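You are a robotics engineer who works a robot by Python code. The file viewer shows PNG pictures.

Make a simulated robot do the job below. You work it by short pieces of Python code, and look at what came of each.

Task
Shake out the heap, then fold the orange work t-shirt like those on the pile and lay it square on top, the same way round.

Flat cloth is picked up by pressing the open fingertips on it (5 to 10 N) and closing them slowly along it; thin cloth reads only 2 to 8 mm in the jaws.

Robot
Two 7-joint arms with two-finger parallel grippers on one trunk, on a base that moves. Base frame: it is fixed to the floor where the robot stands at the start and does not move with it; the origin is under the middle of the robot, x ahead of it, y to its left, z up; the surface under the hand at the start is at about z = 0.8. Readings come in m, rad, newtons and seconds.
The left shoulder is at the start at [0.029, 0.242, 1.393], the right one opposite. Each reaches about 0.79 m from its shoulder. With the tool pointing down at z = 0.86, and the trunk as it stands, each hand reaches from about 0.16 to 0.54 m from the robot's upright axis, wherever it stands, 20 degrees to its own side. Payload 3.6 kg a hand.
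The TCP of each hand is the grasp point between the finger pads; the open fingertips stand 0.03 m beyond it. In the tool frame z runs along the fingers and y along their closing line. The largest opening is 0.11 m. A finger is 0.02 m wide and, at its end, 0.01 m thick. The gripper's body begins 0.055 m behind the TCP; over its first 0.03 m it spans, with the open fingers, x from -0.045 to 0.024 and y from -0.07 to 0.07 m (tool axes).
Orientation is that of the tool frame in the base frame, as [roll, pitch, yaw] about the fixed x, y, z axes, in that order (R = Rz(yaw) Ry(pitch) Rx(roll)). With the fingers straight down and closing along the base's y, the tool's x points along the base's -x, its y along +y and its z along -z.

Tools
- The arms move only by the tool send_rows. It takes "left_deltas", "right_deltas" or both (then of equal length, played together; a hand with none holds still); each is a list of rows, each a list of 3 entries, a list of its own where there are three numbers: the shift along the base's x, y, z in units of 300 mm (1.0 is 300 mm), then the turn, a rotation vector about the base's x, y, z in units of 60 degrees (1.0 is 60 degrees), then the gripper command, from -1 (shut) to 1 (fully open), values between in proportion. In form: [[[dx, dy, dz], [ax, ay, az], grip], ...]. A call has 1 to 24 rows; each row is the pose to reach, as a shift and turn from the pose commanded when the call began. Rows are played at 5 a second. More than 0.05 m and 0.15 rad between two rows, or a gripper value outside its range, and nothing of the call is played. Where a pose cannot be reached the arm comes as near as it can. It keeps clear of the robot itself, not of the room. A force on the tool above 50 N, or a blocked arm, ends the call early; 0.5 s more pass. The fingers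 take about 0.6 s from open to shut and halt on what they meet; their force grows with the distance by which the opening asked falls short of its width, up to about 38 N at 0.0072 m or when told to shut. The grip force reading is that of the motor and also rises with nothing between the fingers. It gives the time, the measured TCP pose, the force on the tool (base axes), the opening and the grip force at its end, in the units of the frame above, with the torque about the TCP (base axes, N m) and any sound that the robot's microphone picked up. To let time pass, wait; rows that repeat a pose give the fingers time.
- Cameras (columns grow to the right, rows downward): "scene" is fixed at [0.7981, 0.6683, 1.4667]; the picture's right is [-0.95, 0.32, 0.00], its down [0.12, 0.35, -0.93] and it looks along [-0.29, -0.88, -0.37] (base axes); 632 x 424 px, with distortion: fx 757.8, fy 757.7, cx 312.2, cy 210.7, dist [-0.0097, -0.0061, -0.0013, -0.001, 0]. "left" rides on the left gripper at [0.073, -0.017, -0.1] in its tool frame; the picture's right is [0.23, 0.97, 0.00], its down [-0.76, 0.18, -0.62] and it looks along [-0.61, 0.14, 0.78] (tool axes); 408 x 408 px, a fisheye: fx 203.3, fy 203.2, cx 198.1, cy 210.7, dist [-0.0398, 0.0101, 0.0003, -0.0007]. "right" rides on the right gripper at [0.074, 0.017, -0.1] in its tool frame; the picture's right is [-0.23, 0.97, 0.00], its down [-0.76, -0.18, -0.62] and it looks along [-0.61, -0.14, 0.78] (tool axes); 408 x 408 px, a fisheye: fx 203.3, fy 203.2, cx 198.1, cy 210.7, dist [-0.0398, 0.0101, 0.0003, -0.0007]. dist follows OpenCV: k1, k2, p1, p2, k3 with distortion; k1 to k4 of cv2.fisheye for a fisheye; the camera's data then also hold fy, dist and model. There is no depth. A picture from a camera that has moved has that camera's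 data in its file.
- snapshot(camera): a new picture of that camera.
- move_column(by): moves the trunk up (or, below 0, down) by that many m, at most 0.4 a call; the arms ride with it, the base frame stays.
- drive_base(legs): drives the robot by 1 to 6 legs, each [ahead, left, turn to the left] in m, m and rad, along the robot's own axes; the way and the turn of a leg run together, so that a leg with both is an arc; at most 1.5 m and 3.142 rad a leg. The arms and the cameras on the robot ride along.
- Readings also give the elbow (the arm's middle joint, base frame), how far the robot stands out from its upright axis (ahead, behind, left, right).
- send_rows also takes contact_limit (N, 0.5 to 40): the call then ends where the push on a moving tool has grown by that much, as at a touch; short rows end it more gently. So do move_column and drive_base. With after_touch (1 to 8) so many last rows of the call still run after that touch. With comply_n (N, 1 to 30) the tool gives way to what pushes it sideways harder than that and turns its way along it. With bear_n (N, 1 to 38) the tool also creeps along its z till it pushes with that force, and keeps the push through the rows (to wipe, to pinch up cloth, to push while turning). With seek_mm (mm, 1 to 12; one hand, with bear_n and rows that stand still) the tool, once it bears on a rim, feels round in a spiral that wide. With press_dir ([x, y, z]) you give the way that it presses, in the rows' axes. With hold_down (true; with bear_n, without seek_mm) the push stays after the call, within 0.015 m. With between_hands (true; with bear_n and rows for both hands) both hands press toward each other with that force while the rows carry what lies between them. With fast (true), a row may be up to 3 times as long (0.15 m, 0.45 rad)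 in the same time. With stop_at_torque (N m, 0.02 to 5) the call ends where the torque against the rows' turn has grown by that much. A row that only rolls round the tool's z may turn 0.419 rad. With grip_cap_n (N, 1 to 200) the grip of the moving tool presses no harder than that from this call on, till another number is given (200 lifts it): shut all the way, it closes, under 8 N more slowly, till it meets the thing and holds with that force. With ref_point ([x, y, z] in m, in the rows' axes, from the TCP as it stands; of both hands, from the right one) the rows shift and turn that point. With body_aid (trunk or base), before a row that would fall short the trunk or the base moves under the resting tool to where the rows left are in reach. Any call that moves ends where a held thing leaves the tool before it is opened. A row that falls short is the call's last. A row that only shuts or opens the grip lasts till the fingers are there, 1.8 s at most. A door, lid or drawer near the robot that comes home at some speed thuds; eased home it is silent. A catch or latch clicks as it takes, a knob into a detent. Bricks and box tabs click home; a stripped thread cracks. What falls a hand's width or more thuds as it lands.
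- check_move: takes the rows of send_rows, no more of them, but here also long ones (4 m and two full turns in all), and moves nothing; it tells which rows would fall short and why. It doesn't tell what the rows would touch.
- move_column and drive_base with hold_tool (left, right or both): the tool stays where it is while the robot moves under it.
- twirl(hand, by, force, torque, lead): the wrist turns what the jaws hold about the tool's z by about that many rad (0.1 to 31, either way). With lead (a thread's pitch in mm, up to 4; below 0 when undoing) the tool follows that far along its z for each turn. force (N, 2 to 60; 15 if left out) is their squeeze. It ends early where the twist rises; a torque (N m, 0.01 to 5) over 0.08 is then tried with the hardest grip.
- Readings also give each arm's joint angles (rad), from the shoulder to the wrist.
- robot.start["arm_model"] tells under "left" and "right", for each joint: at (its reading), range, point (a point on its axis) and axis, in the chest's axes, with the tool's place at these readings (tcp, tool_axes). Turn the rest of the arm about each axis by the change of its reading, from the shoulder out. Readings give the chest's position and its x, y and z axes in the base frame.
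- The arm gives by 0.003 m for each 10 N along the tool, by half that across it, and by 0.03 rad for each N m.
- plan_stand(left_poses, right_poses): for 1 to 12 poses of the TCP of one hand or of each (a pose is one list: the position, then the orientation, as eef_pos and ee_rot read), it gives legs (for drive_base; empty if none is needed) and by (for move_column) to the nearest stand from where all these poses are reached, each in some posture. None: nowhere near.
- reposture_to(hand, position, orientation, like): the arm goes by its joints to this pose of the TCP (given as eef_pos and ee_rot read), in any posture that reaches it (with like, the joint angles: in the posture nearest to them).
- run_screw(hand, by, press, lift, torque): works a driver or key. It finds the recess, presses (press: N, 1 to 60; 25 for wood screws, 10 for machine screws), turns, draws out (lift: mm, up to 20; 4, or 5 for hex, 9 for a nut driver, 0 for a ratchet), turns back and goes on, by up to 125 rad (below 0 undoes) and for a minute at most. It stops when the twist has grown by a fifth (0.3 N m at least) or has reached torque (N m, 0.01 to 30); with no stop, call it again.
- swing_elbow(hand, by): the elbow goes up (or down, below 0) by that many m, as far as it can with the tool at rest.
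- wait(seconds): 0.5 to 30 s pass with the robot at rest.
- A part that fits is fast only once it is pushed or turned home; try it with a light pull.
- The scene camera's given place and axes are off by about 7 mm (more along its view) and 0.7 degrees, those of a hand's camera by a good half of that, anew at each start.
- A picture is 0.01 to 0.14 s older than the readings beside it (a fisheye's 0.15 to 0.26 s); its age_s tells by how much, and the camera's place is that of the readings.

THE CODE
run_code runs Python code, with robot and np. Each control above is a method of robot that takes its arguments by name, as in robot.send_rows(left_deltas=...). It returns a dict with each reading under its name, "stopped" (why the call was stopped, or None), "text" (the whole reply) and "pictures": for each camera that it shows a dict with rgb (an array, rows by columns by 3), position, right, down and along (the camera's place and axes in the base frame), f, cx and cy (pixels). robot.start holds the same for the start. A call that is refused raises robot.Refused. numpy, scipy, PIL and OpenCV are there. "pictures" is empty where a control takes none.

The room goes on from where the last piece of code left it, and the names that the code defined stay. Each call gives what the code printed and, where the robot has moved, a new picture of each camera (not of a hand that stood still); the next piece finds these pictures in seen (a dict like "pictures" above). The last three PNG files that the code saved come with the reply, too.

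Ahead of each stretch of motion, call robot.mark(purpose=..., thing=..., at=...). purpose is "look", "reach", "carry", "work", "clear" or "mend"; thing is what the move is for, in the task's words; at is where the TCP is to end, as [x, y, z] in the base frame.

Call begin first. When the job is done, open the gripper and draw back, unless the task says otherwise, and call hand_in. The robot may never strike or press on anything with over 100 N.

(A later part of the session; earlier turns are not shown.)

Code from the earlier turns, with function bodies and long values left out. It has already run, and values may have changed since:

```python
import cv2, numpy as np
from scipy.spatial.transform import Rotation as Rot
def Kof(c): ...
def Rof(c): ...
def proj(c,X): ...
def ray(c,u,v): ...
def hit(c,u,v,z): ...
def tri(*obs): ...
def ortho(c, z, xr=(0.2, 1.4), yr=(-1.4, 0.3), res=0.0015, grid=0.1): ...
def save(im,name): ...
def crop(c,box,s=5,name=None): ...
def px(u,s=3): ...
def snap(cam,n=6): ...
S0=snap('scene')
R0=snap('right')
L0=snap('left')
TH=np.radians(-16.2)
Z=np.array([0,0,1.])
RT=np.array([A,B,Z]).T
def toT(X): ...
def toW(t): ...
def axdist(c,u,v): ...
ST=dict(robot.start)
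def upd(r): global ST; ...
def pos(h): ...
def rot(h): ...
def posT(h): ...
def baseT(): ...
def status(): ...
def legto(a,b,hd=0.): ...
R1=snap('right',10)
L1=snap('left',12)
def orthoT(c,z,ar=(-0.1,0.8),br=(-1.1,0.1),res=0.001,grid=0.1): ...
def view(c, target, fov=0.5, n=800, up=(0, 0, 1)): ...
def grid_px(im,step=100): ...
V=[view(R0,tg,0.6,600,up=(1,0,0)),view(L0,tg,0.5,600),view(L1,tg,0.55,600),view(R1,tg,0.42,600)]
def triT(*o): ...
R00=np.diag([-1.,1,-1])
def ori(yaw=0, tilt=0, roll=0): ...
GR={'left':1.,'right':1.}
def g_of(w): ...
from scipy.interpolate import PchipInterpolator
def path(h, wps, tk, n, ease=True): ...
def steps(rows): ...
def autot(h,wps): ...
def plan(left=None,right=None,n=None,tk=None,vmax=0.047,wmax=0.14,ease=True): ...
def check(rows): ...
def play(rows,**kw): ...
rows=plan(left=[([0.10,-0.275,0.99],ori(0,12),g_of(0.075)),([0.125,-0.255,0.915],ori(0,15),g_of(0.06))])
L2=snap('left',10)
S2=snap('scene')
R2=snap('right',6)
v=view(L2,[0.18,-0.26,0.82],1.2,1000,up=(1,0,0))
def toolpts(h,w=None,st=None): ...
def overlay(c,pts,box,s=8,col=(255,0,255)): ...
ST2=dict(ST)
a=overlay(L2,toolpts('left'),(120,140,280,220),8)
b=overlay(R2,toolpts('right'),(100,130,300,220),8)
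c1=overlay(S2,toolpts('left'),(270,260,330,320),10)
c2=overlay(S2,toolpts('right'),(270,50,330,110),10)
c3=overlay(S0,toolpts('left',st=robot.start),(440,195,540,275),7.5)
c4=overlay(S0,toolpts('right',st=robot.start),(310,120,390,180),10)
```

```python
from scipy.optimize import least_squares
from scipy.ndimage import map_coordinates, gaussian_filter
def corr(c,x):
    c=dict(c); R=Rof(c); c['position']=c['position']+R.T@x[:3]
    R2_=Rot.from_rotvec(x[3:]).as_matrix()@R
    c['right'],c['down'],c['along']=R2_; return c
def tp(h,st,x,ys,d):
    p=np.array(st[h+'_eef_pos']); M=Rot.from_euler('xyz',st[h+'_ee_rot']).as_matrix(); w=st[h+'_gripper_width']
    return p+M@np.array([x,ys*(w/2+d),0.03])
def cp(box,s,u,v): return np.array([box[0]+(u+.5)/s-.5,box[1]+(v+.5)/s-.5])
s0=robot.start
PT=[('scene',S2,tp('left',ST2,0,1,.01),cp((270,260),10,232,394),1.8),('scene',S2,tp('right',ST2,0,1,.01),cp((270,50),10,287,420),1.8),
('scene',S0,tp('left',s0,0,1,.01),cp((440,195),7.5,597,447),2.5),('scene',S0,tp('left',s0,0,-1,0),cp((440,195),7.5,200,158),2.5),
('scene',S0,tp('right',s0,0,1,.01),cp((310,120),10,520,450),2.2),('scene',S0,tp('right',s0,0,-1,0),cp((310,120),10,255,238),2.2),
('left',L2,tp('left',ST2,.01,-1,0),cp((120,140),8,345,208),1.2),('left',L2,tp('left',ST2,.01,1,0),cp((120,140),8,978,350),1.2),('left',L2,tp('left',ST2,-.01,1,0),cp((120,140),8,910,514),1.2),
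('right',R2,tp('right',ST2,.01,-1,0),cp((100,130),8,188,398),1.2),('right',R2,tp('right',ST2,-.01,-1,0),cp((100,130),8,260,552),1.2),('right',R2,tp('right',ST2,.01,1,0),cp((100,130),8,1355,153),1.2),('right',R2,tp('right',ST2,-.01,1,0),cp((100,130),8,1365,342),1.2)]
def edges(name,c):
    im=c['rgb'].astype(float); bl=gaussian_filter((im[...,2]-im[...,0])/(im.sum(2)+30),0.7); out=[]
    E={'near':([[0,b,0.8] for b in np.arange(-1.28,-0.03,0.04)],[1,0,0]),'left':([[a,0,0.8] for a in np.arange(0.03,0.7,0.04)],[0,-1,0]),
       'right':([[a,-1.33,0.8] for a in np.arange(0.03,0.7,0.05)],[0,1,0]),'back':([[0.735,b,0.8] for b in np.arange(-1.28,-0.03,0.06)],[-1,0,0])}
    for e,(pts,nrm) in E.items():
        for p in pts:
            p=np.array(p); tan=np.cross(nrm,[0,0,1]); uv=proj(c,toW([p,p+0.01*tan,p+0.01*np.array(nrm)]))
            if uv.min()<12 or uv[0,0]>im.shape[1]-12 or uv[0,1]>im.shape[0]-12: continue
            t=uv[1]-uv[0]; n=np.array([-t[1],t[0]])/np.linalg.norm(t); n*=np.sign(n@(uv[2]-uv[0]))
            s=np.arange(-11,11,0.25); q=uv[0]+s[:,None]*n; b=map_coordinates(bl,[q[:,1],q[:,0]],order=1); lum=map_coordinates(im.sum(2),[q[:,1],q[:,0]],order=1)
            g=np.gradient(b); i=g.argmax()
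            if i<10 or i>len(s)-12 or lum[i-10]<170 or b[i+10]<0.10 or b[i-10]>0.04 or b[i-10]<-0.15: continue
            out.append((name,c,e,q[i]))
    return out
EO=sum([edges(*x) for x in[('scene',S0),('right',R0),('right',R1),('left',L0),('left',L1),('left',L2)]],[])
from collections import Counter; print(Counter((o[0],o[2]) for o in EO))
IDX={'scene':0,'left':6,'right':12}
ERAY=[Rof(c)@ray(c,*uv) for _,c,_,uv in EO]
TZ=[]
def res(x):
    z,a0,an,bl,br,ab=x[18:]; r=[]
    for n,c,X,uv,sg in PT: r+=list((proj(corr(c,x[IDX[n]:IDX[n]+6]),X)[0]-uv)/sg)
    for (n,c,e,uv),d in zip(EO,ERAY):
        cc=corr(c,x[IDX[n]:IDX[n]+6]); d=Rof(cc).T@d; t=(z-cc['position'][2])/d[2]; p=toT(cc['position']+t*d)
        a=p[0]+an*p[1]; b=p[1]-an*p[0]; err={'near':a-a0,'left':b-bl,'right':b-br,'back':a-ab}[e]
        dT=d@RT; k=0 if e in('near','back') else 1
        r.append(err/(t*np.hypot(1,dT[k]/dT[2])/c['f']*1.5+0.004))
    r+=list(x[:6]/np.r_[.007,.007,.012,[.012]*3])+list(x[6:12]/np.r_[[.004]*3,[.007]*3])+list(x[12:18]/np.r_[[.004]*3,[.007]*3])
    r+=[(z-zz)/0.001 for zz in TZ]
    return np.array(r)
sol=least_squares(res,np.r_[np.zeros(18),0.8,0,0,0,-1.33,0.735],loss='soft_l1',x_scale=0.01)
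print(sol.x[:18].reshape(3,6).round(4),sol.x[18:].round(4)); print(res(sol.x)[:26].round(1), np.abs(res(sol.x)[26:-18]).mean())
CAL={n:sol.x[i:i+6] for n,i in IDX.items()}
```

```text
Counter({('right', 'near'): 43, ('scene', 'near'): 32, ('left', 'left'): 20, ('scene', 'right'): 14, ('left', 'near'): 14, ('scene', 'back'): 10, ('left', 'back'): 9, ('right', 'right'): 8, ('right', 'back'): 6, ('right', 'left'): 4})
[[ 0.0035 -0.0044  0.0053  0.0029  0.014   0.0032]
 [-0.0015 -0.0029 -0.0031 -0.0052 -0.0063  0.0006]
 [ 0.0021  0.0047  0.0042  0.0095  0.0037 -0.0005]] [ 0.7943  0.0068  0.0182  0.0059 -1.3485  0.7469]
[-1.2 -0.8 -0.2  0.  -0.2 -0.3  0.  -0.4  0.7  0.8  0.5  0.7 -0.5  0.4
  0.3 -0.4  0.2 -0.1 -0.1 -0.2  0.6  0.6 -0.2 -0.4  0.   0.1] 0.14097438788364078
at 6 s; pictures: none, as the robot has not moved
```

```python
z_,a0,an,bl,br,ab=sol.x[18:]
O=toW([a0,bl+an*a0,0]); TH=TH+an
A=np.array([np.cos(TH),np.sin(TH),0]); B=np.array([-np.sin(TH),np.cos(TH),0]); RT=np.array([A,B,Z]).T
ZT=z_
_snap=snap
def snap(cam,n=6): return corr(_snap(cam,n),CAL[cam])
cS0,cR0,cR1,cL0,cL1,cL2,cS2=corr(S0,CAL['scene']),corr(R0,CAL['right']),corr(R1,CAL['right']),corr(L0,CAL['left']),corr(L1,CAL['left']),corr(L2,CAL['left']),corr(S2,CAL['scene'])
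def back(v,raw,cc,u,w):
    uv=proj(raw,v['position']+ray(v,u,w))[0]; return (cc,uv[0],uv[1])
b0=lambda u,w:back(V[0],R0,cR0,u,w); b1=lambda u,w:back(V[1],L0,cL0,u,w); b2=lambda u,w:back(V[2],L1,cL1,u,w); b3=lambda u,w:back(V[3],R1,cR1,u,w)
l2=lambda u,w:(cL2,*cp((120,140),8,u,w))
print('corner',triT(b0(308,352),b2(312,318),b3(255,328),b1(300,325),l2(505,75)))
print('yellow start',triT(b0(245,350),b2(268,283),b1(252,352),l2(700,105)))
print('HPS',triT(b0(410,338),b2(400,390),b3(310,420),l2(165,35)))
print('bar end',triT(b0(330,224),b1(257,205),b2(400,224),l2(335,527)))
print('roll/yellow',triT(b0(170,340),b1(238,335),b2(200,215),l2(940,295)))
status()
save(orthoT(cL2,0.805,(0.08,0.3),(-0.42,-0.1),0.0003,0.02),'a.png')
save(orthoT(cR1,0.84,(0.2,0.5),(-1.05,-0.6),0.0005,0.05),'b.png')
save(orthoT(cS0,0.84,(0.2,0.7),(-1.1,-0.6),0.0006,0.05),'c.png')
```

```text
corner (array([ 0.142, -0.281,  0.814]), array([0.0025, 0.0039, 0.0034, 0.0031, 0.0032]))
yellow start (array([ 0.147, -0.252,  0.806]), array([0.0028, 0.0005, 0.0012, 0.0034]))
HPS (array([ 0.152, -0.332,  0.803]), array([0.0022, 0.0016, 0.0011, 0.0038]))
bar end (array([ 0.188, -0.293,  0.857]), array([0.0039, 0.0022, 0.0011, 0.0035]))
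roll/yellow (array([ 0.13 , -0.226,  0.853]), array([0.0044, 0.004 , 0.0009, 0.0046]))
stopped None t 6.3 base [-0.292 -0.37  -0.019] chest z 1.3941
left T [ 0.1147 -0.2644  0.9153] z [ 0.26 -0.   -0.97] y [0.02 1.   0.  ] F [ 0.1 -0.3 -0.6] w 0.0601 gf 0.1 elb [-0.04 -0.01  1.2 ] q [ 0.86  0.48 -1.57  1.61  1.03 -1.43  1.72]
right T [ 0.0963 -0.7871  1.1388] z [ 0.    0.01 -1.  ] y [0.01 1.   0.01] F [ 0.1 -0.1 -0.1] w 0.1102 gf 0.1 elb [-0.02 -0.55  1.21] q [ 0.9  -0.29  0.94  1.85  0.9   2.85  0.66]
at 6 s; pictures: a.png, b.png, c.png
```

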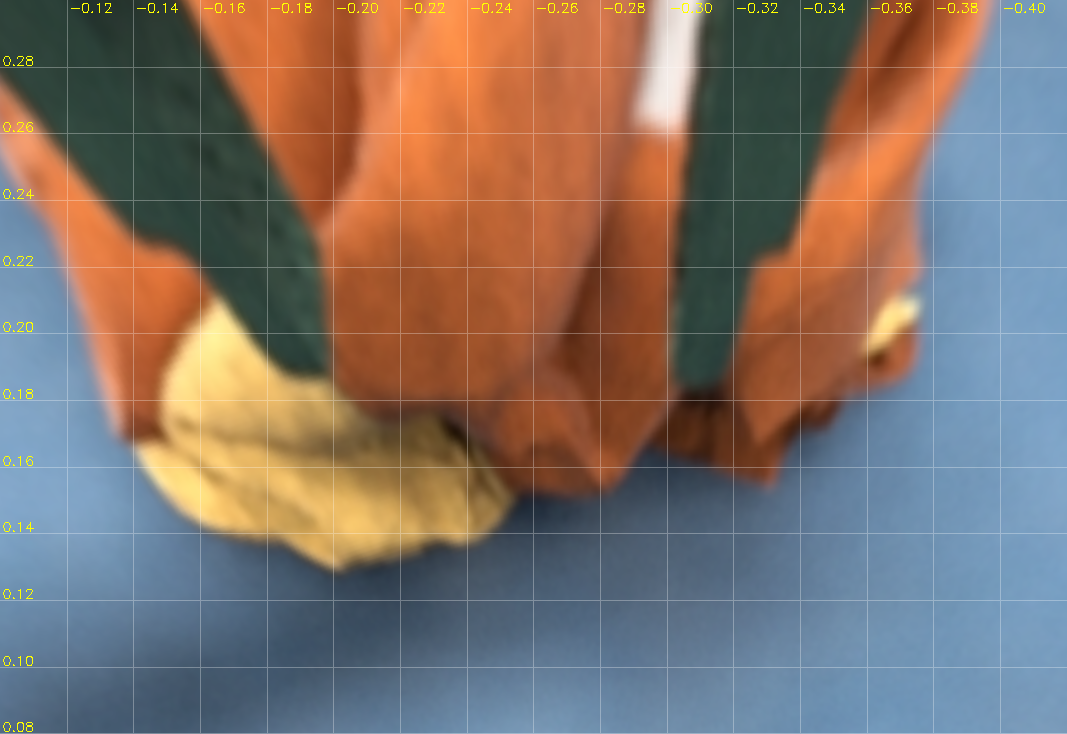

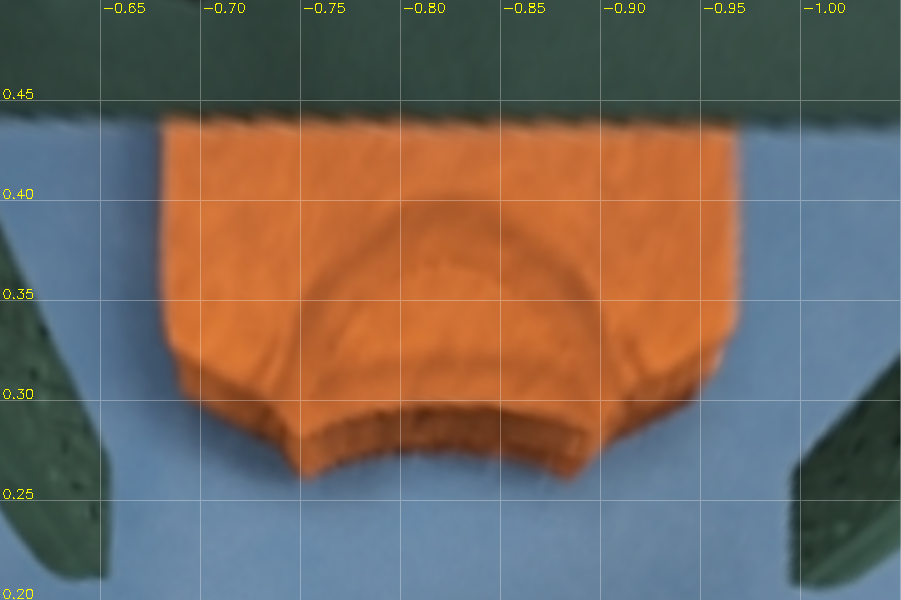

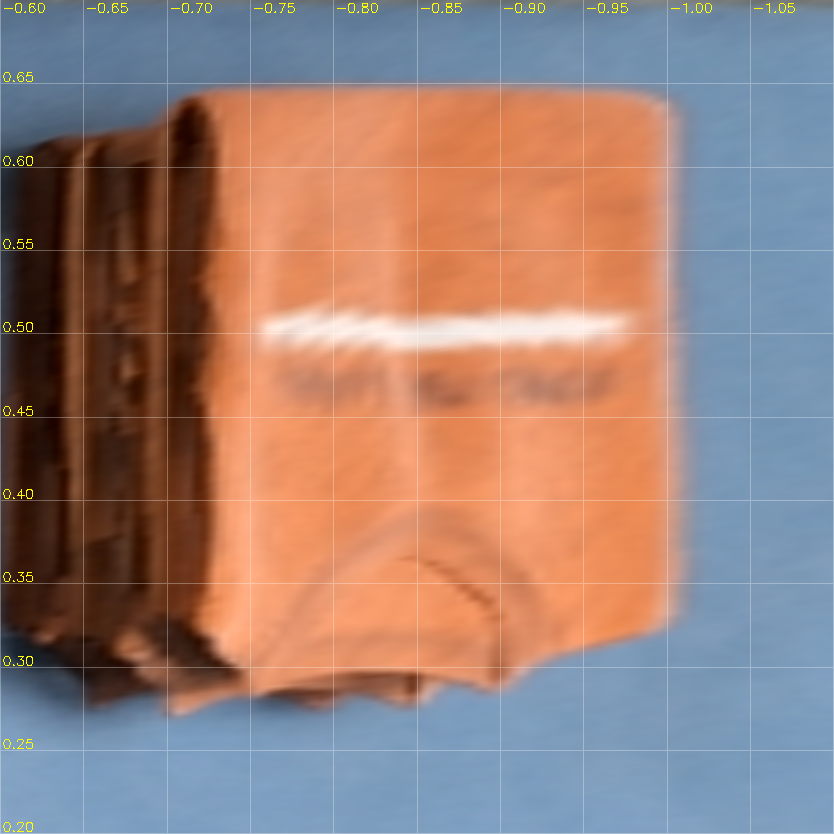

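```python
robot.mark(purpose='reach',thing='heap (near shoulder of the t-shirt)',at=toW([0.150,-0.269,0.826]).tolist())
rows=plan(left=[([0.141,-0.269,0.848],ori(0,25),g_of(0.048))],n=4)
play(rows); status()
rows=plan(left=[([0.152,-0.269,0.818],None,None)],n=6,ease=False)
play(rows,contact_limit=6); status()
L3=snap('left',6); v=view(L3,[0.16,-0.27,0.81],1.2,900,up=(1,0,0)); save(grid_px(v['rgb']),'a.png')
```

```text
stopped None t 8.2 base [-0.292 -0.37  -0.019] chest z 1.393
left T [ 0.1397 -0.2684  0.8481] z [ 0.42 -0.   -0.91] y [0. 1. 0.] F [-0.3 -0.2  0.4] w 0.0472 gf 0.1 elb [-0.06 -0.05  1.17] q [ 0.77  0.37 -1.62  1.32  0.66 -1.14  1.73]
right T [ 0.0964 -0.787   1.1388] z [ 0.    0.01 -1.  ] y [0.01 1.   0.01] F [ 0.1  0.  -0.1] w 0.1102 gf 0.0 elb [-0.02 -0.55  1.21] q [ 0.9  -0.29  0.94  1.86  0.89  2.85  0.66]
STOP clock: 9.5
left_eef_pos: [0.5089, -0.4275, 0.8399]
left_ee_rot: [3.139, 0.435, 2.871]
left_force: [-0.2, -0.1, 3.4]
left_wrist_torque: [0.11, -0.01, 0.01]
left_gripper_width: 0.0472
left_finger_force: 0.0
left_joint angles: [0.761, 0.346, -1.614, 1.267, 0.654, -1.11, 1.709]
left_elbow: [0.371, -0.1689, 1.1669]
right_eef_pos: [0.3268, -0.9149, 1.1389]
right_ee_rot: [3.135, 0.0, 2.869]
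right_force: [0.0, 0.1, 0.0]
right_wrist_torque: [-0.01, 0.0, 0.0]
right_gripper_width: 0.1102
right_finger_force: 0.0
right_joint angles: [0.902, -0.291, 0.942, 1.855, 0.892, 2.848, 0.658]
right_elbow: [0.2771, -0.657, 1.2111]
left joints allow a turn about the tool's z of: [5.236, -2.094]
trunk travel left (down, up): [-0.507, 0.256]
robot x, y, heading: [0.062, -0.4106, -0.284]
stands out: [0.45, 0.3, 0.39, 0.48]
chest position: [0.0691, -0.4157, 1.3929]
chest axes: [[0.9611, -0.2749, -0.0256], [0.275, 0.9614, 0.0002], [0.0246, -0.0072, 0.9997]]
stopped in row 4 (left hand): the force on the tool changed by as much as was asked; the commanded pose now lies on the row's line, as far along as the tool got
stopped stopped in row 4 (left hand): the force on the tool changed by as much as was asked; the commanded pose now lies on the row's line, as far along as the tool got t 9.5 base [-0.292 -0.37  -0.019] chest z 1.3929
left T [ 0.144  -0.2691  0.8399] z [ 0.42  0.   -0.91] y [0. 1. 0.] F [-0.2 -0.1  3.4] w 0.0472 gf 0.0 elb [-0.06 -0.06  1.17] q [ 0.76  0.35 -1.61  1.27  0.65 -1.11  1.71]
right T [ 0.0957 -0.7872  1.1389] z [ 0.    0.01 -1.  ] y [0.01 1.   0.01] F [-0.   0.1  0. ] w 0.1102 gf 0.0 elb [-0.02 -0.55  1.21] q [ 0.9  -0.29  0.94  1.86  0.89  2.85  0.66]
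at 10 s; pictures: scene, left, a.png
```

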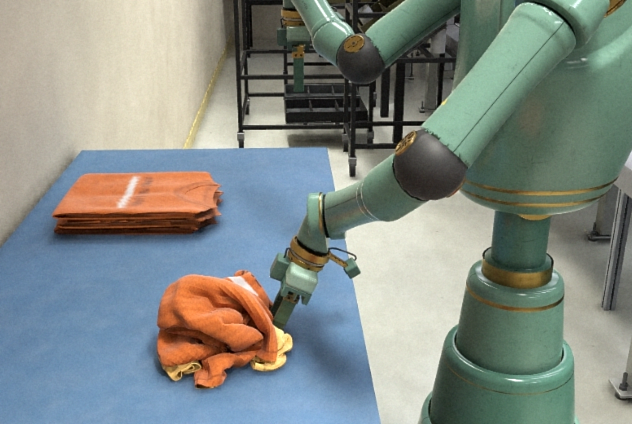

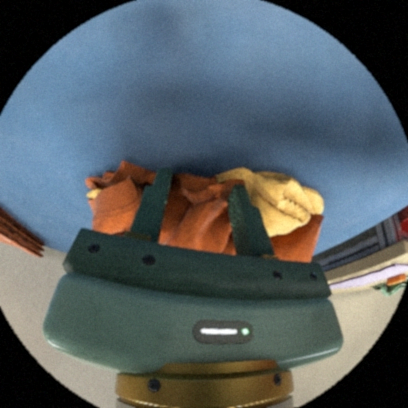

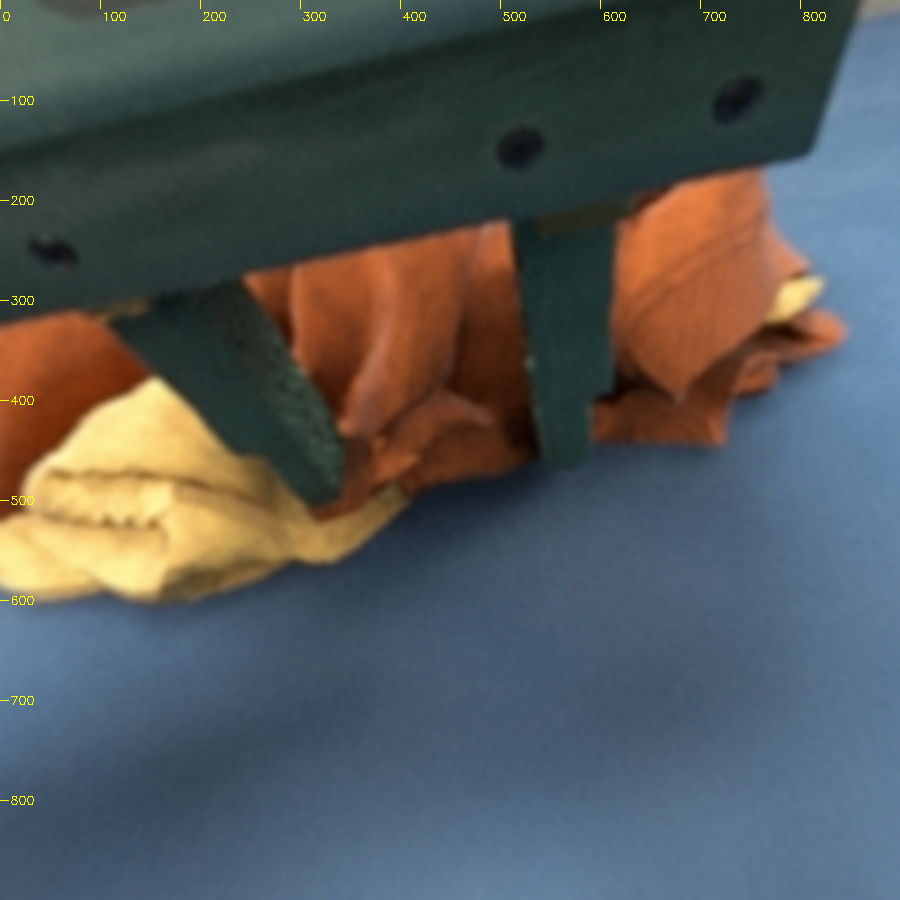

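```python
def closerows(h,n=5,pre=0,post=2):
    g0=GR[h]; gs=[g0]*pre+list(np.linspace(g0,-1,n+1)[1:])+[-1]*post
    return [[[0,0,0],[0,0,0],float(g)] for g in gs]
play({'left':closerows('left',5,pre=1)},bear_n=7); status()
L3=snap('left',6); v=view(L3,[0.16,-0.27,0.81],1.2,900,up=(1,0,0)); save(grid_px(v['rgb']),'a.png')
```

```text
stopped None t 12.1 base [-0.292 -0.37  -0.019] chest z 1.3929
left T [ 0.1447 -0.2694  0.8389] z [ 0.42  0.01 -0.91] y [-0.    1.    0.01] F [-0.3  1.4  6.9] w 0.0065 gf 22.7 elb [-0.06 -0.06  1.17] q [ 0.76  0.34 -1.61  1.26  0.65 -1.11  1.71]
right T [ 0.0957 -0.7869  1.1391] z [ 0.    0.01 -1.  ] y [0.01 1.   0.01] F [-0.   0.1  0. ] w 0.1102 gf 0.0 elb [-0.02 -0.55  1.21] q [ 0.9  -0.29  0.94  1.86  0.89  2.85  0.66]
at 12 s; pictures: scene, left, a.png
```

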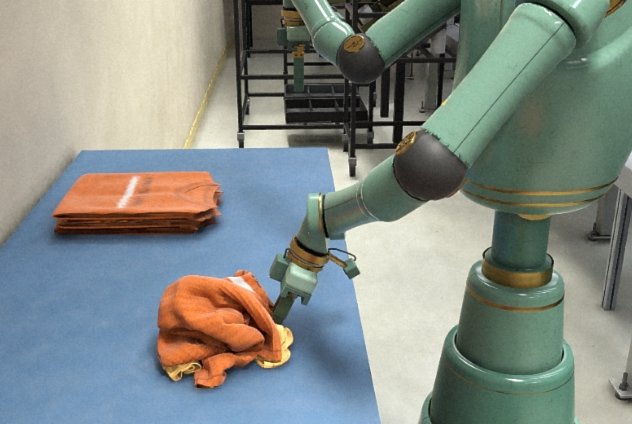

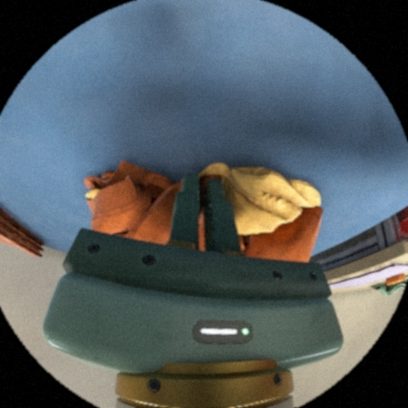

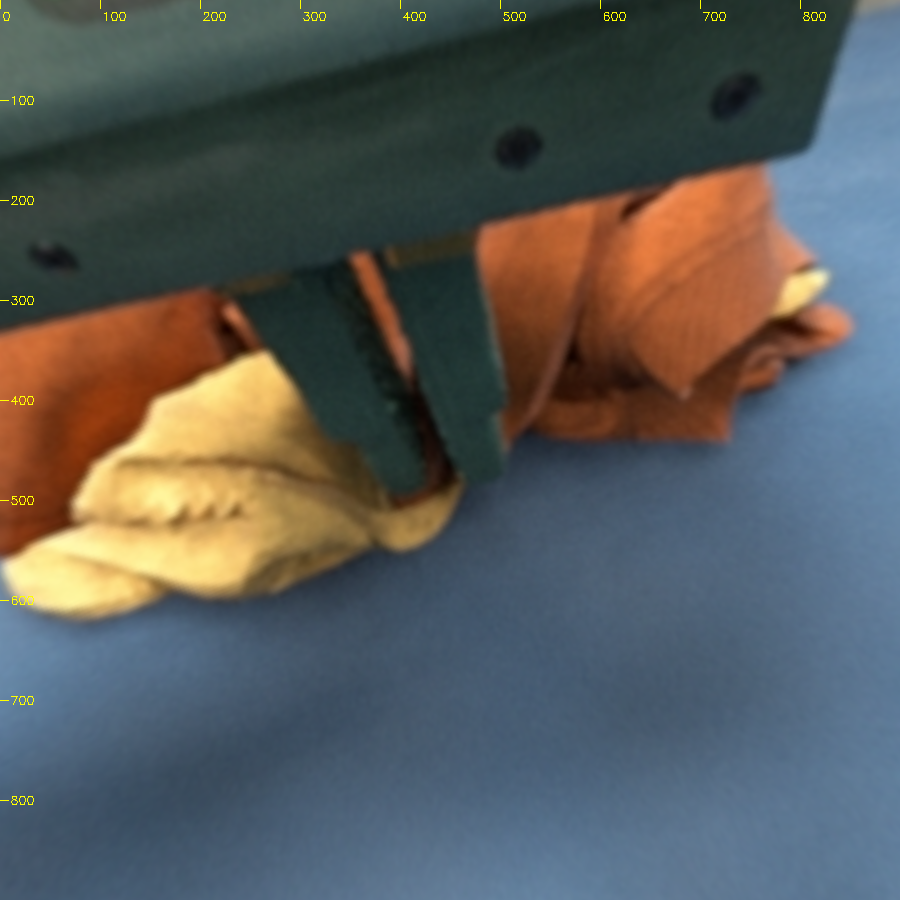

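```python
rows=plan(left=[([0.17,-0.27,1.0],ori(-5,30),None),([0.22,-0.28,1.35],ori(-20,55),None),([0.22,-0.28,1.66],ori(-30,75),None)],vmax=0.049)
check(rows)
```

```text
22 rows: every row is in reach
at 12 s; pictures: scene
```

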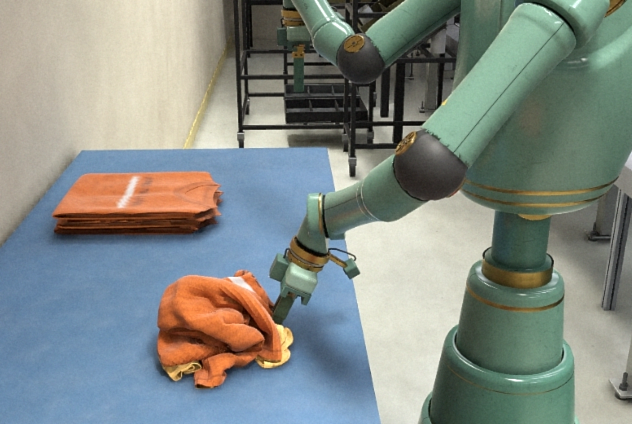

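```python
rows=plan(left=[([0.17,-0.27,1.0],ori(-5,30),None),([0.22,-0.28,1.35],ori(-20,55),None),([0.22,-0.28,1.66],ori(-30,75),None)],
          right=[([0.16,-0.62,1.24],ori(65,70),g_of(0.09))],vmax=0.049)
r=robot.check_move(left_deltas=rows['left'],right_deltas=rows['right']); print(r['text'])
if 'every row is in reach' in r['text']:
    robot.mark(purpose='work',thing='heap',at=toW([0.22,-0.28,1.66]).tolist())
    play(rows); status()
```

```text
right hand would fall short: row 7, 8, 9, 10, 11, 12, 13, 14, 15, 16, 17, 18, 19, 20, 21, 22 (row 7: joint 2, 6 at its end (1 is at the shoulder); short by 0.009 m and 0.07 rad; another posture of the arm reaches the last pose; with body_aid the robot looks for a place from which the rows are in reach)
at 12 s; pictures: scene
```

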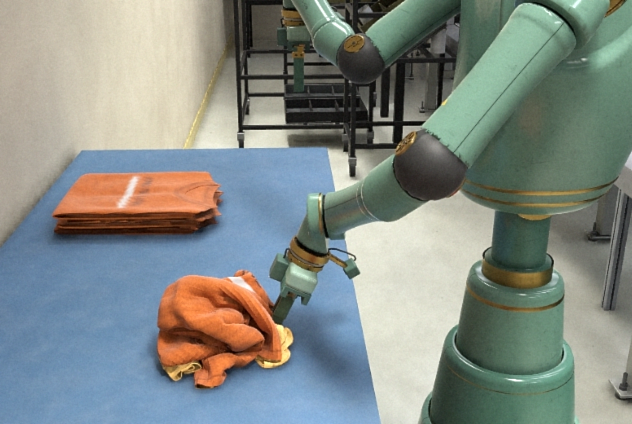

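```python
AM=robot.start['arm_model']
def fk(h,q,joints=False):
    m=AM[h]; R=np.eye(3); t=np.zeros(3); J=[]
    for i in range(7):
        ax=np.array(m['axis'][i]); ax=ax/np.linalg.norm(ax); p=np.array(m['point'][i]); J.append((R@p+t,R@ax))
        d=q[i]-m['at'][i]; K=np.array([[0,-ax[2],ax[1]],[ax[2],0,-ax[0]],[-ax[1],ax[0],0]]); Ri=np.eye(3)+np.sin(d)*K+(1-np.cos(d))*K@K
        t=t+R@(p-Ri@p); R=R@Ri
    M=R@np.array(m['tool_axes']).T; p=R@np.array(m['tcp'])+t
    return (p,M,J) if joints else (p,M)
def chest(base=None,cz=None):
    if base is None and cz is None: return np.array(ST['chest position']),np.array(ST['chest axes']).T
    b=baseT() if base is None else base; cz=ST['chest position'][2] if cz is None else cz
    Rb=RT@Rot.from_euler('z',b[2]).as_matrix()
    return toW([b[0],b[1],cz])+Rb@np.array([0.008,0,0]),Rb@Rot.from_euler('y',0.025).as_matrix()
def fkT(h,q,ch=None):
    cp_,cR=ch or chest(); p,M,J=fk(h,q,True)
    return toT(cp_+cR@p),RT.T@cR@M,[toT(cp_+cR@j[0]) for j in J]
def ik(h,pT,R,q0,ch=None,it=80):
    cp_,cR=ch or chest(); pt=cR.T@(toW(pT)-cp_); Mt=cR.T@R.as_matrix(); lo,hi=np.array(AM[h]['range']).T; lo=lo+.03; hi=hi-.03; q=np.clip(np.array(q0,float),lo,hi)
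    for _ in range(it):
        p,M,J=fk(h,q,True); e=np.r_[pt-p,0.25*Rot.from_matrix(Mt@M.T).as_rotvec()]
        if np.linalg.norm(e)<5e-4: break
        Jm=np.array([np.r_[np.cross(a,p-o),0.25*a] for o,a in J]).T
        for _2 in range(3):
            dq=Jm.T@np.linalg.solve(Jm@Jm.T+1e-4*np.eye(6),e); bad=((q>=hi-1e-6)&(dq>0))|((q<=lo+1e-6)&(dq<0))
            if not bad.any(): break
            Jm[:,bad]=0
        dq*=min(1,0.3/max(abs(dq).max(),1e-9)); q=np.clip(q+dq,lo,hi)
    return q,np.linalg.norm(e)
for h in('left','right'):
    p,M,J=fkT(h,ST[h+'_joint angles']); print(h,p.round(3),posT(h).round(3),M[:,2].round(2),np.round(J,2).tolist())
rng=np.random.default_rng(0)
def sols(h,pT,R,ch=None,n=40):
    lo,hi=np.array(AM[h]['range']).T; out=[]
    for _ in range(n):
        q,e=ik(h,pT,R,rng.uniform(lo,hi)*0.8,ch)
        if e<1e-3: out.append((min((q-lo).min(),(hi-q).min()),q,fkT(h,q,ch)[2][3]))
    return sorted(out,key=lambda s:-s[0])
for s in sols('right',[0.16,-0.62,1.24],ori(65,70))[:14]: print(round(s[0],2),s[1].round(2),s[2].round(2))
print()
for s in sols('right',[0.3,-0.5,0.83],ori(0,20),chest(cz=1.2))[:14]: print(round(s[0],2),s[1].round(2),s[2].round(2))
```

```text
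left [ 0.145 -0.269  0.839] [ 0.145 -0.269  0.839] [ 0.42  0.01 -0.91] [[-0.26, -0.2, 1.39], [-0.26, -0.13, 1.39], [-0.2, -0.1, 1.33], [-0.06, -0.06, 1.17], [-0.01, -0.11, 1.1], [0.06, -0.27, 1.01], [0.09, -0.27, 0.96]]
right [ 0.095 -0.787  1.139] [ 0.096 -0.787  1.139] [-0.  0. -1.] [[-0.27, -0.55, 1.39], [-0.27, -0.61, 1.39], [-0.2, -0.59, 1.34], [-0.02, -0.55, 1.21], [0.03, -0.63, 1.24], [0.09, -0.79, 1.33], [0.09, -0.79, 1.27]]
0.63 [ 0.34  0.83 -0.11  1.89  2.17 -1.31 -0.46] [-0.18 -0.84  1.2 ]
0.63 [ 0.41  0.27  0.33  1.89  2.13 -2.13 -0.07] [-0.13 -0.71  1.13]
0.63 [ 0.34  0.82 -0.1   1.89  2.17 -1.32 -0.45] [-0.18 -0.84  1.2 ]
0.63 [ 0.34  0.82 -0.1   1.89 -1.72  1.33  1.95] [-0.18 -0.84  1.2 ]
0.63 [ 0.33  0.77 -0.06  1.89 -1.78  1.39  1.94] [-0.18 -0.83  1.19]
0.62 [ 1.18  1.31 -1.37  1.89 -0.74  0.67  1.65] [-0.17 -0.91  1.35]
0.62 [ 1.29  1.31 -1.49  1.89 -0.68  0.66  1.61] [-0.17 -0.91  1.36]
0.62 [ 0.49  1.12 -0.48  1.89 -1.29  0.95  1.92] [-0.18 -0.89  1.27]
0.62 [ 0.94  1.29 -1.08  1.89 -0.89  0.73  1.74] [-0.17 -0.91  1.33]
0.52 [ 0.38  0.36  0.26  1.89 -2.34  1.98  1.69] [-0.14 -0.73  1.13]
0.44 [ 0.4   0.31  0.29  1.89 -2.42  2.06  1.64] [-0.14 -0.72  1.13]
0.3 [ 0.5   0.06  0.5   1.89  2.24 -2.57  0.16] [-0.1  -0.65  1.13]
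0.28 [ 1.95  1.25 -2.28  1.89 -0.18  0.59  1.23] [-0.15 -0.91  1.42]
0.17 [ 2.03 -0.18  2.39  1.89  0.96  2.4  -0.48] [ 0.02 -0.58  1.5 ]

0.68 [ 1.23  0.27 -1.57  1.04  1.39 -1.26  1.23] [ 0.02 -0.67  1.09]
0.67 [ 1.27  0.27 -1.64  1.04  1.43 -1.22  1.24] [ 0.02 -0.67  1.1 ]
0.67 [ 1.29  0.27 -1.68  1.04  1.45 -1.2   1.24] [ 0.02 -0.67  1.1 ]
0.67 [ 1.3   0.27 -1.71  1.03  1.46 -1.18  1.24] [ 0.02 -0.67  1.11]
0.56 [ 1.44  0.23 -2.    1.04  1.62 -1.01  1.25] [ 0.03 -0.66  1.14]
0.42 [ 1.5   0.2  -2.14  1.03 -1.92  0.93 -2.39] [ 0.04 -0.65  1.15]
0.41 [ 1.5   0.19 -2.16  1.03 -1.91  0.92 -2.39] [ 0.04 -0.65  1.16]
0.37 [ 0.77 -0.03 -0.42  1.03  0.65 -1.69  0.87] [-0.04 -0.59  0.99]
0.31 [ 0.75 -0.1  -0.29  1.03  0.54 -1.7   0.8 ] [-0.04 -0.58  0.99]
0.3 [ 0.74 -0.1  -0.28  1.04  0.53 -1.7   0.8 ] [-0.04 -0.58  0.99]
0.19 [ 0.72 -0.21 -0.08  1.03  0.35 -1.69  0.67] [-0.05 -0.55  0.99]
0.18 [ 0.72 -0.22 -0.07  1.03  0.34 -1.68  0.66] [-0.05 -0.55  0.99]
0.14 [ 0.72 -0.26  0.01  1.03  2.39  1.67  2.74] [-0.05 -0.54  0.99]
0.07 [ 0.73 -0.33  0.14  1.03  0.14 -1.64  0.53] [-0.05 -0.52  0.99]
at 12 s; pictures: none, as the robot has not moved
```

```python
rows=plan(left=[([0.17,-0.27,1.0],ori(-5,30),None),([0.22,-0.28,1.35],ori(-20,55),None),([0.22,-0.28,1.66],ori(-30,75),None)],vmax=0.049)
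robot.mark(purpose='work',thing='heap',at=toW([0.22,-0.28,1.66]).tolist())
play(rows); status()
```

```text
stopped None t 16.8 base [-0.292 -0.37  -0.019] chest z 1.3926
left T [ 0.2202 -0.2796  1.6575] z [ 0.83 -0.49 -0.27] y [ 0.51  0.86 -0.  ] F [ 2.1  1.4 -3.1] w 0.0061 gf 20.3 elb [0.  0.  1.5] q [ 1.92  0.53 -0.9   1.63  1.62 -1.55  1.06]
right T [ 0.0965 -0.7871  1.1387] z [ 0.    0.01 -1.  ] y [0.01 1.   0.01] F [ 0.1  0.1 -0.2] w 0.1102 gf 0.1 elb [-0.02 -0.55  1.21] q [ 0.9  -0.29  0.94  1.86  0.89  2.85  0.66]
at 17 s; pictures: scene, left
```

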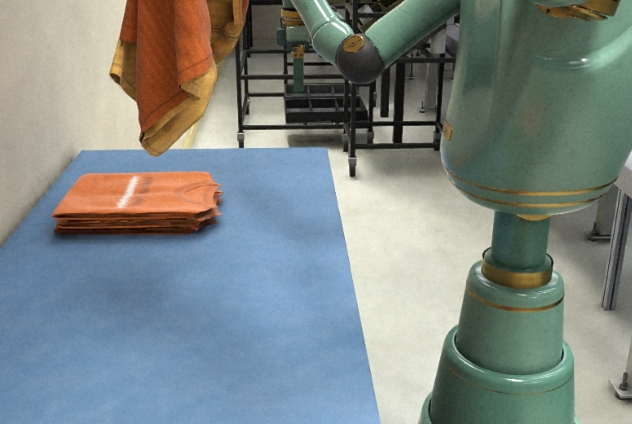

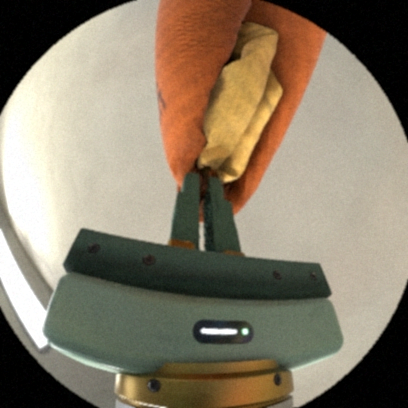

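```python
S4=snap('scene'); L4=snap('left',8); R4=snap('right',4)
crop(S4,(90,0,290,170),6,'a.png'); crop(L4,(120,0,340,240),5,'b.png'); crop(R4,(0,0,408,408),2,'c.png')
def hitb(c,u,v,b):
    p=toT(c['position']); d=ray(c,u,v)@RT; return p+d*(b-p[1])/d[1]
def hita(c,u,v,a):
    p=toT(c['position']); d=ray(c,u,v)@RT; return p+d*(a-p[0])/d[0]
def hitz(c,u,v,z): return toT(hit(c,u,v,z))
print(hitb(S4,156,155,-0.29),hitb(S4,110,74,-0.29),hitb(S4,128,0,-0.29),hitb(S4,248,0,-0.29))
```

```text
[ 0.33074369 -0.29        1.10922317] [ 0.38947385 -0.29        1.23766033] [ 0.35273967 -0.29        1.34541059] [ 0.17861661 -0.29        1.34421387]
at 19 s; pictures: a.png, b.png, c.png
```

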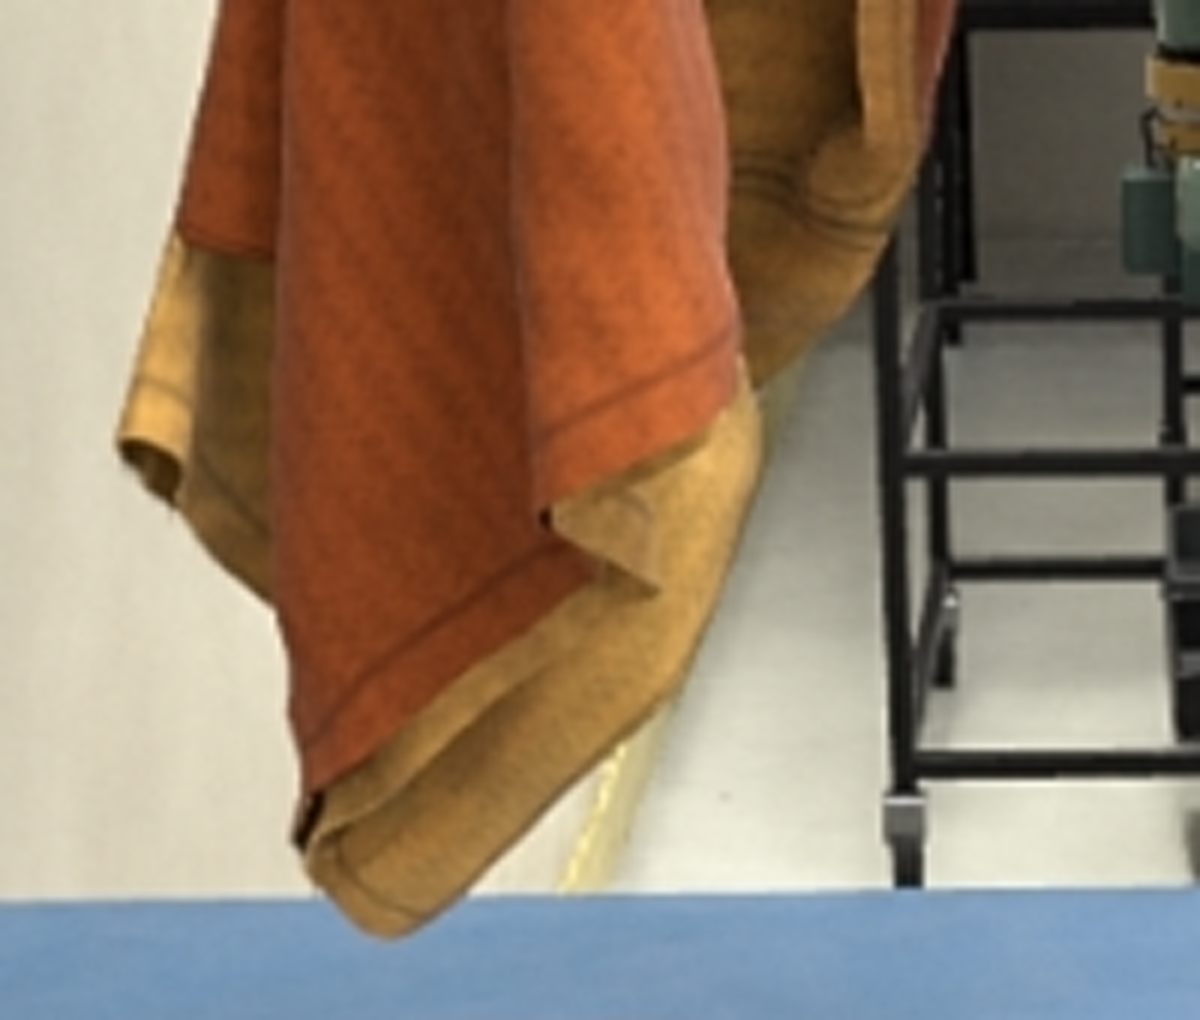

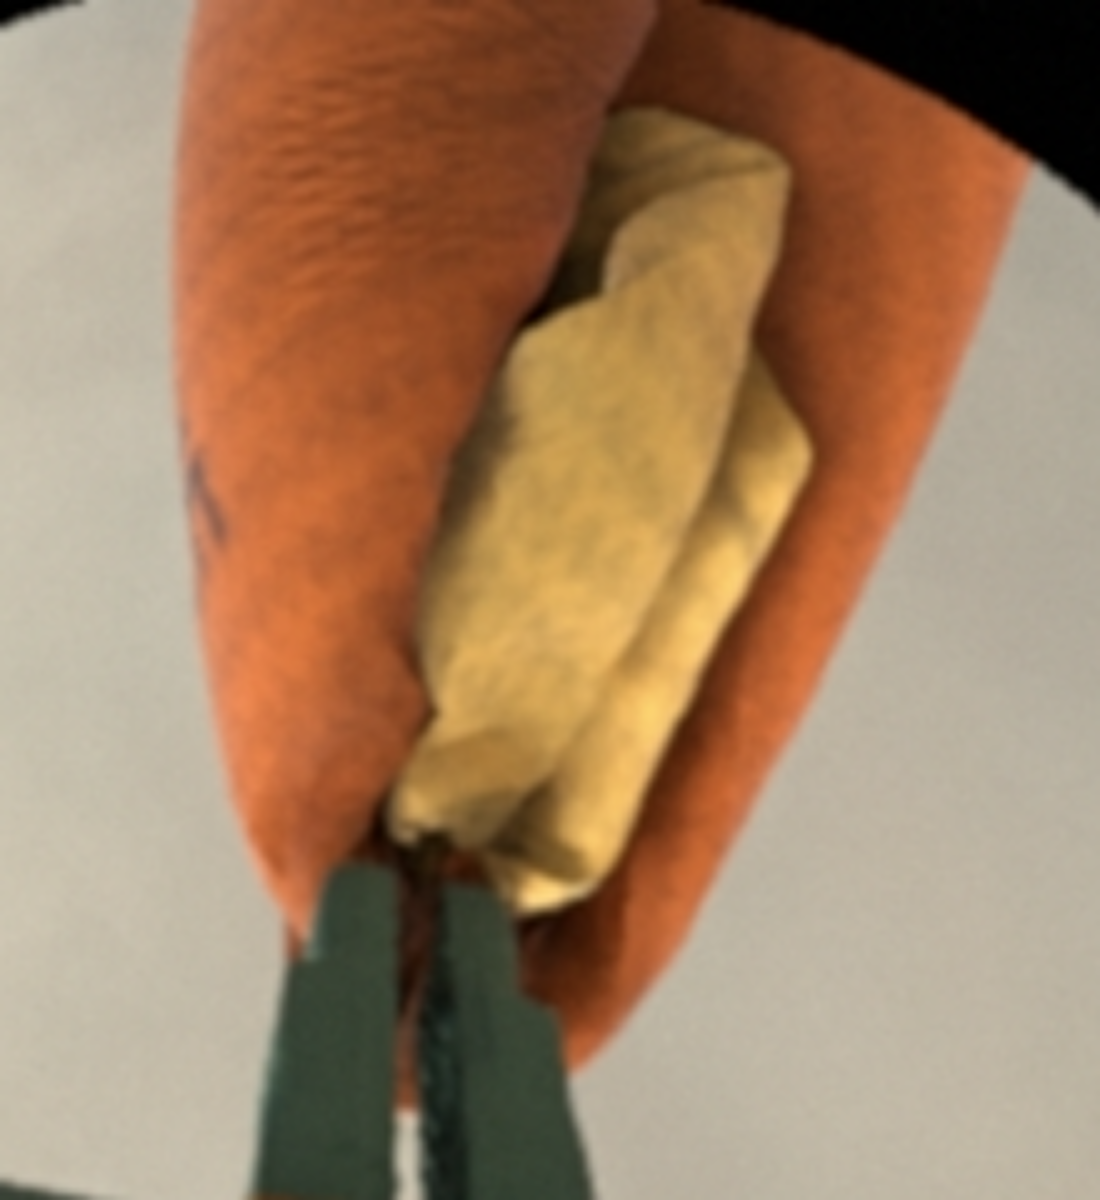

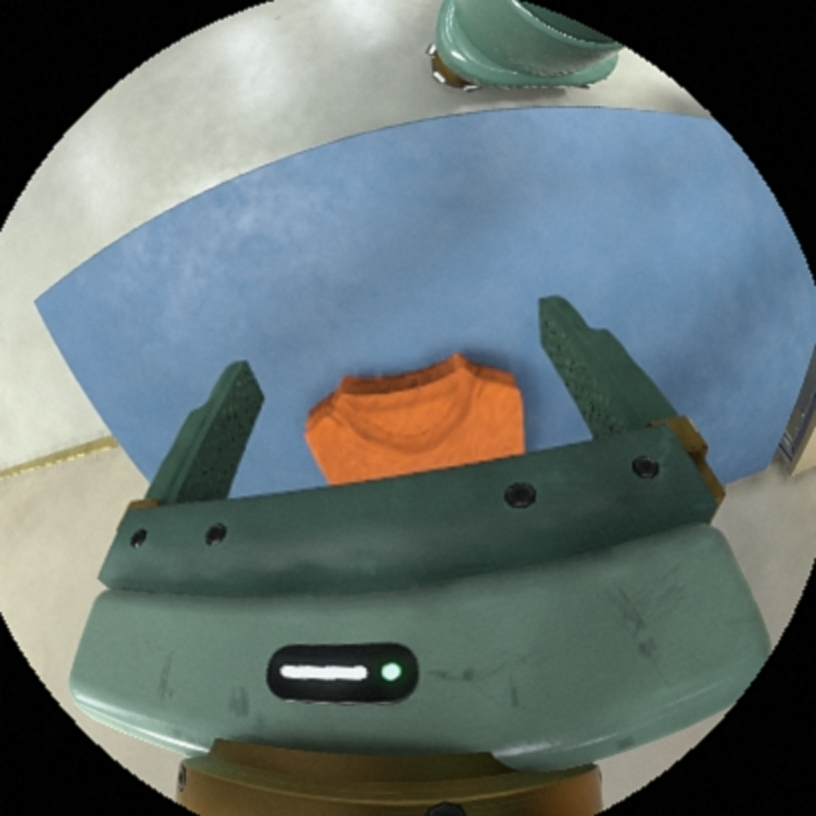

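```python
tgt=[0.13,-0.62,1.35]; Rr=ori(65,82)
q,e=ik('right',tgt,Rr,[0.6,1.0,-0.6,1.9,2.0,-1.1,-0.3]); print(q.round(2),e,fkT('right',q)[2][3])
for s in sols('right',tgt,Rr)[:10]: print(round(s[0],2),s[1].round(2),s[2].round(2))
```

```text
[ 0.38  1.18 -0.17  2.05  2.52 -0.9  -0.65] 8.28275899683457e-05 [-0.20091431 -0.90172184  1.28568017]
0.47 [ 0.39  0.67  0.19  2.04 -1.76  1.5   2.11] [-0.16 -0.81  1.18]
0.47 [ 0.38  0.69  0.17  2.04 -1.73  1.47  2.11] [-0.16 -0.82  1.18]
0.47 [ 0.77  1.41 -0.72  2.05 -0.65  0.71  1.74] [-0.21 -0.92  1.36]
0.47 [ 1.32  1.46 -1.33  2.05 -0.45  0.67  1.59] [-0.21 -0.92  1.38]
0.47 [-0.59  1.8   0.44  2.05  0.05  0.66  1.15] [-0.2  -0.92  1.45]
0.47 [ 1.36  1.46 -1.38  2.05 -0.44  0.66  1.58] [-0.21 -0.92  1.38]
0.47 [-0.6   1.8   0.45  2.05  0.05  0.66  1.16] [-0.2  -0.92  1.44]
0.47 [ 0.5   0.31  0.39  2.05  2.28 -2.04  0.14] [-0.11 -0.72  1.14]
0.47 [ 0.9   1.43 -0.87  2.05 -0.59  0.69  1.7 ] [-0.21 -0.92  1.36]
0.44 [-0.72  1.76  0.6   2.05 -0.06  0.65  1.26] [-0.2  -0.92  1.43]
at 19 s; pictures: none, as the robot has not moved
```

```python
q,e=ik('right',tgt,Rr,[0.4,0.7,0.15,2.04,2.3,-1.45,-0.3]); print(q.round(2),e)
robot.mark(purpose='reach',thing='t-shirt (other shoulder)',at=toW(tgt).tolist())
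r=upd(robot.reposture_to(hand='right',position=toW(tgt).tolist(),orientation=Rr.as_euler('xyz').tolist(),like=q.tolist())); status()
R5=snap('right',8); S5=snap('scene',3)
v5=view(R5,[0.25,-0.29,1.37],1.45,1100); save(grid_px(v5['rgb']),'a.png')
```

```text
[ 0.37  0.73  0.15  2.05  2.27 -1.42 -0.21] 3.0918417683194344e-06
stopped None t 23.8 base [-0.292 -0.37  -0.019] chest z 1.393
left T [ 0.221  -0.2802  1.6566] z [ 0.83 -0.49 -0.26] y [ 0.51  0.86 -0.  ] F [ 2.   0.9 -3.3] w 0.0061 gf 20.4 elb [0.  0.  1.5] q [ 1.91  0.53 -0.9   1.64  1.6  -1.55  1.06]
right T [ 0.1309 -0.6198  1.3497] z [ 0.42  0.9  -0.14] y [-0.91  0.42  0.  ] F [0.6 1.  0.4] w 0.1102 gf 0.1 elb [-0.21 -0.91  1.33] q [ 0.52  1.32 -0.41  2.04  2.7  -0.77 -0.87]
at 24 s; pictures: scene, right, a.png
```

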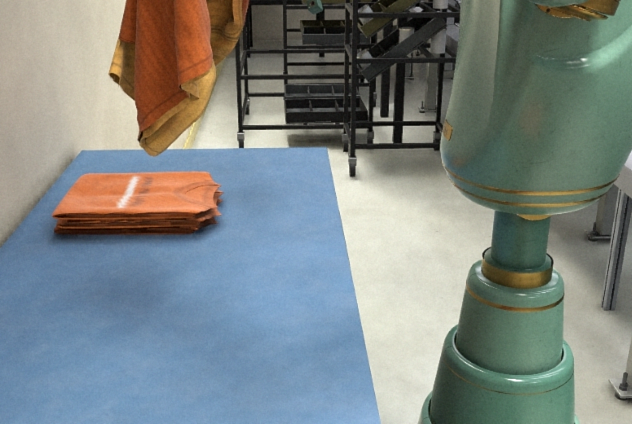

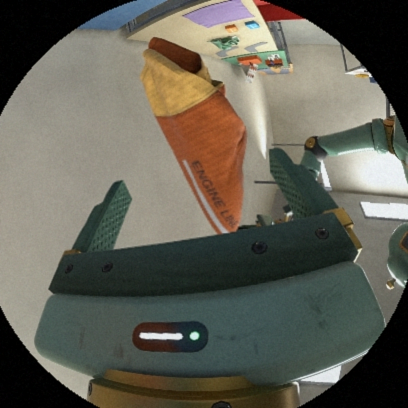

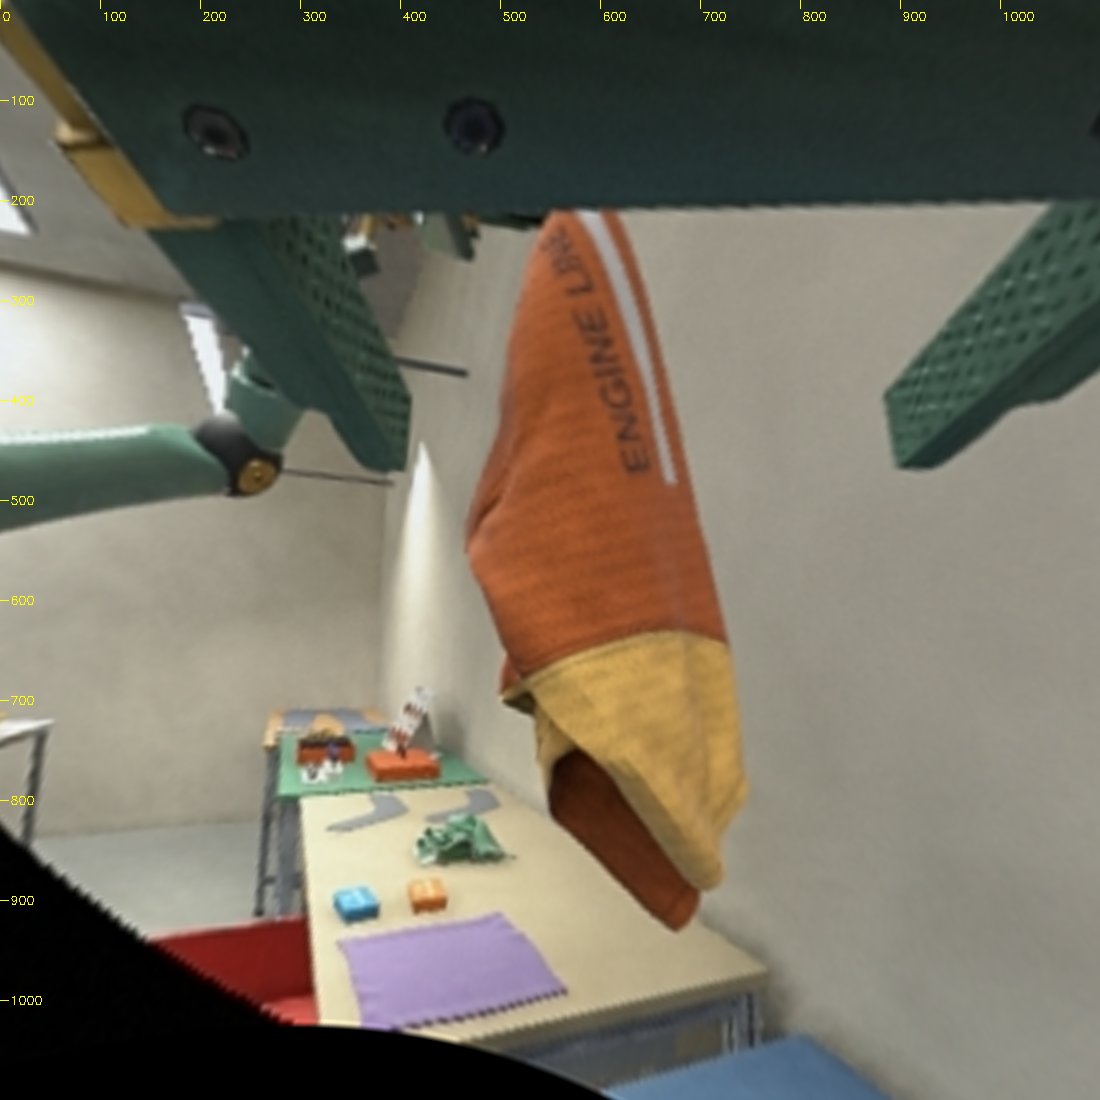

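```python
def epi(c1,uv,c2,box,s,ds,im=None):
    im=np.ascontiguousarray(crop(c2,box,s)) if im is None else im
    for d in ds:
        X=c1['position']+ray(c1,*uv)*d; u,v=proj(c2,X)[0]; q=(int((u-box[0]+.5)*s),int((v-box[1]+.5)*s))
        cv2.circle(im,q,3,(0,255,255),-1); cv2.putText(im,f'{d:.2f}',(q[0]+4,q[1]),0,0.45,(0,255,255),1)
    return im
im=None
for uv in[(503,697),(467,548),(680,930),(715,888)]:
    im=epi(v5,uv,S5,(90,0,290,170),6,np.arange(0.3,0.62,0.03),im)
save(im,'a.png')
v5b=view(R5,[0.23,-0.31,1.27],0.7,1000); save(grid_px(v5b['rgb']),'b.png')
for d in np.arange(0.3,0.5,0.03): print(round(d,2),toT(v5['position']+ray(v5,503,697)*d).round(3))
```

```text
0.3 [ 0.167 -0.427  1.274]
0.33 [ 0.176 -0.399  1.272]
0.36 [ 0.186 -0.371  1.27 ]
0.39 [ 0.196 -0.342  1.268]
0.42 [ 0.206 -0.314  1.266]
0.45 [ 0.216 -0.286  1.263]
0.48 [ 0.226 -0.258  1.261]
at 24 s; pictures: a.png, b.png
```

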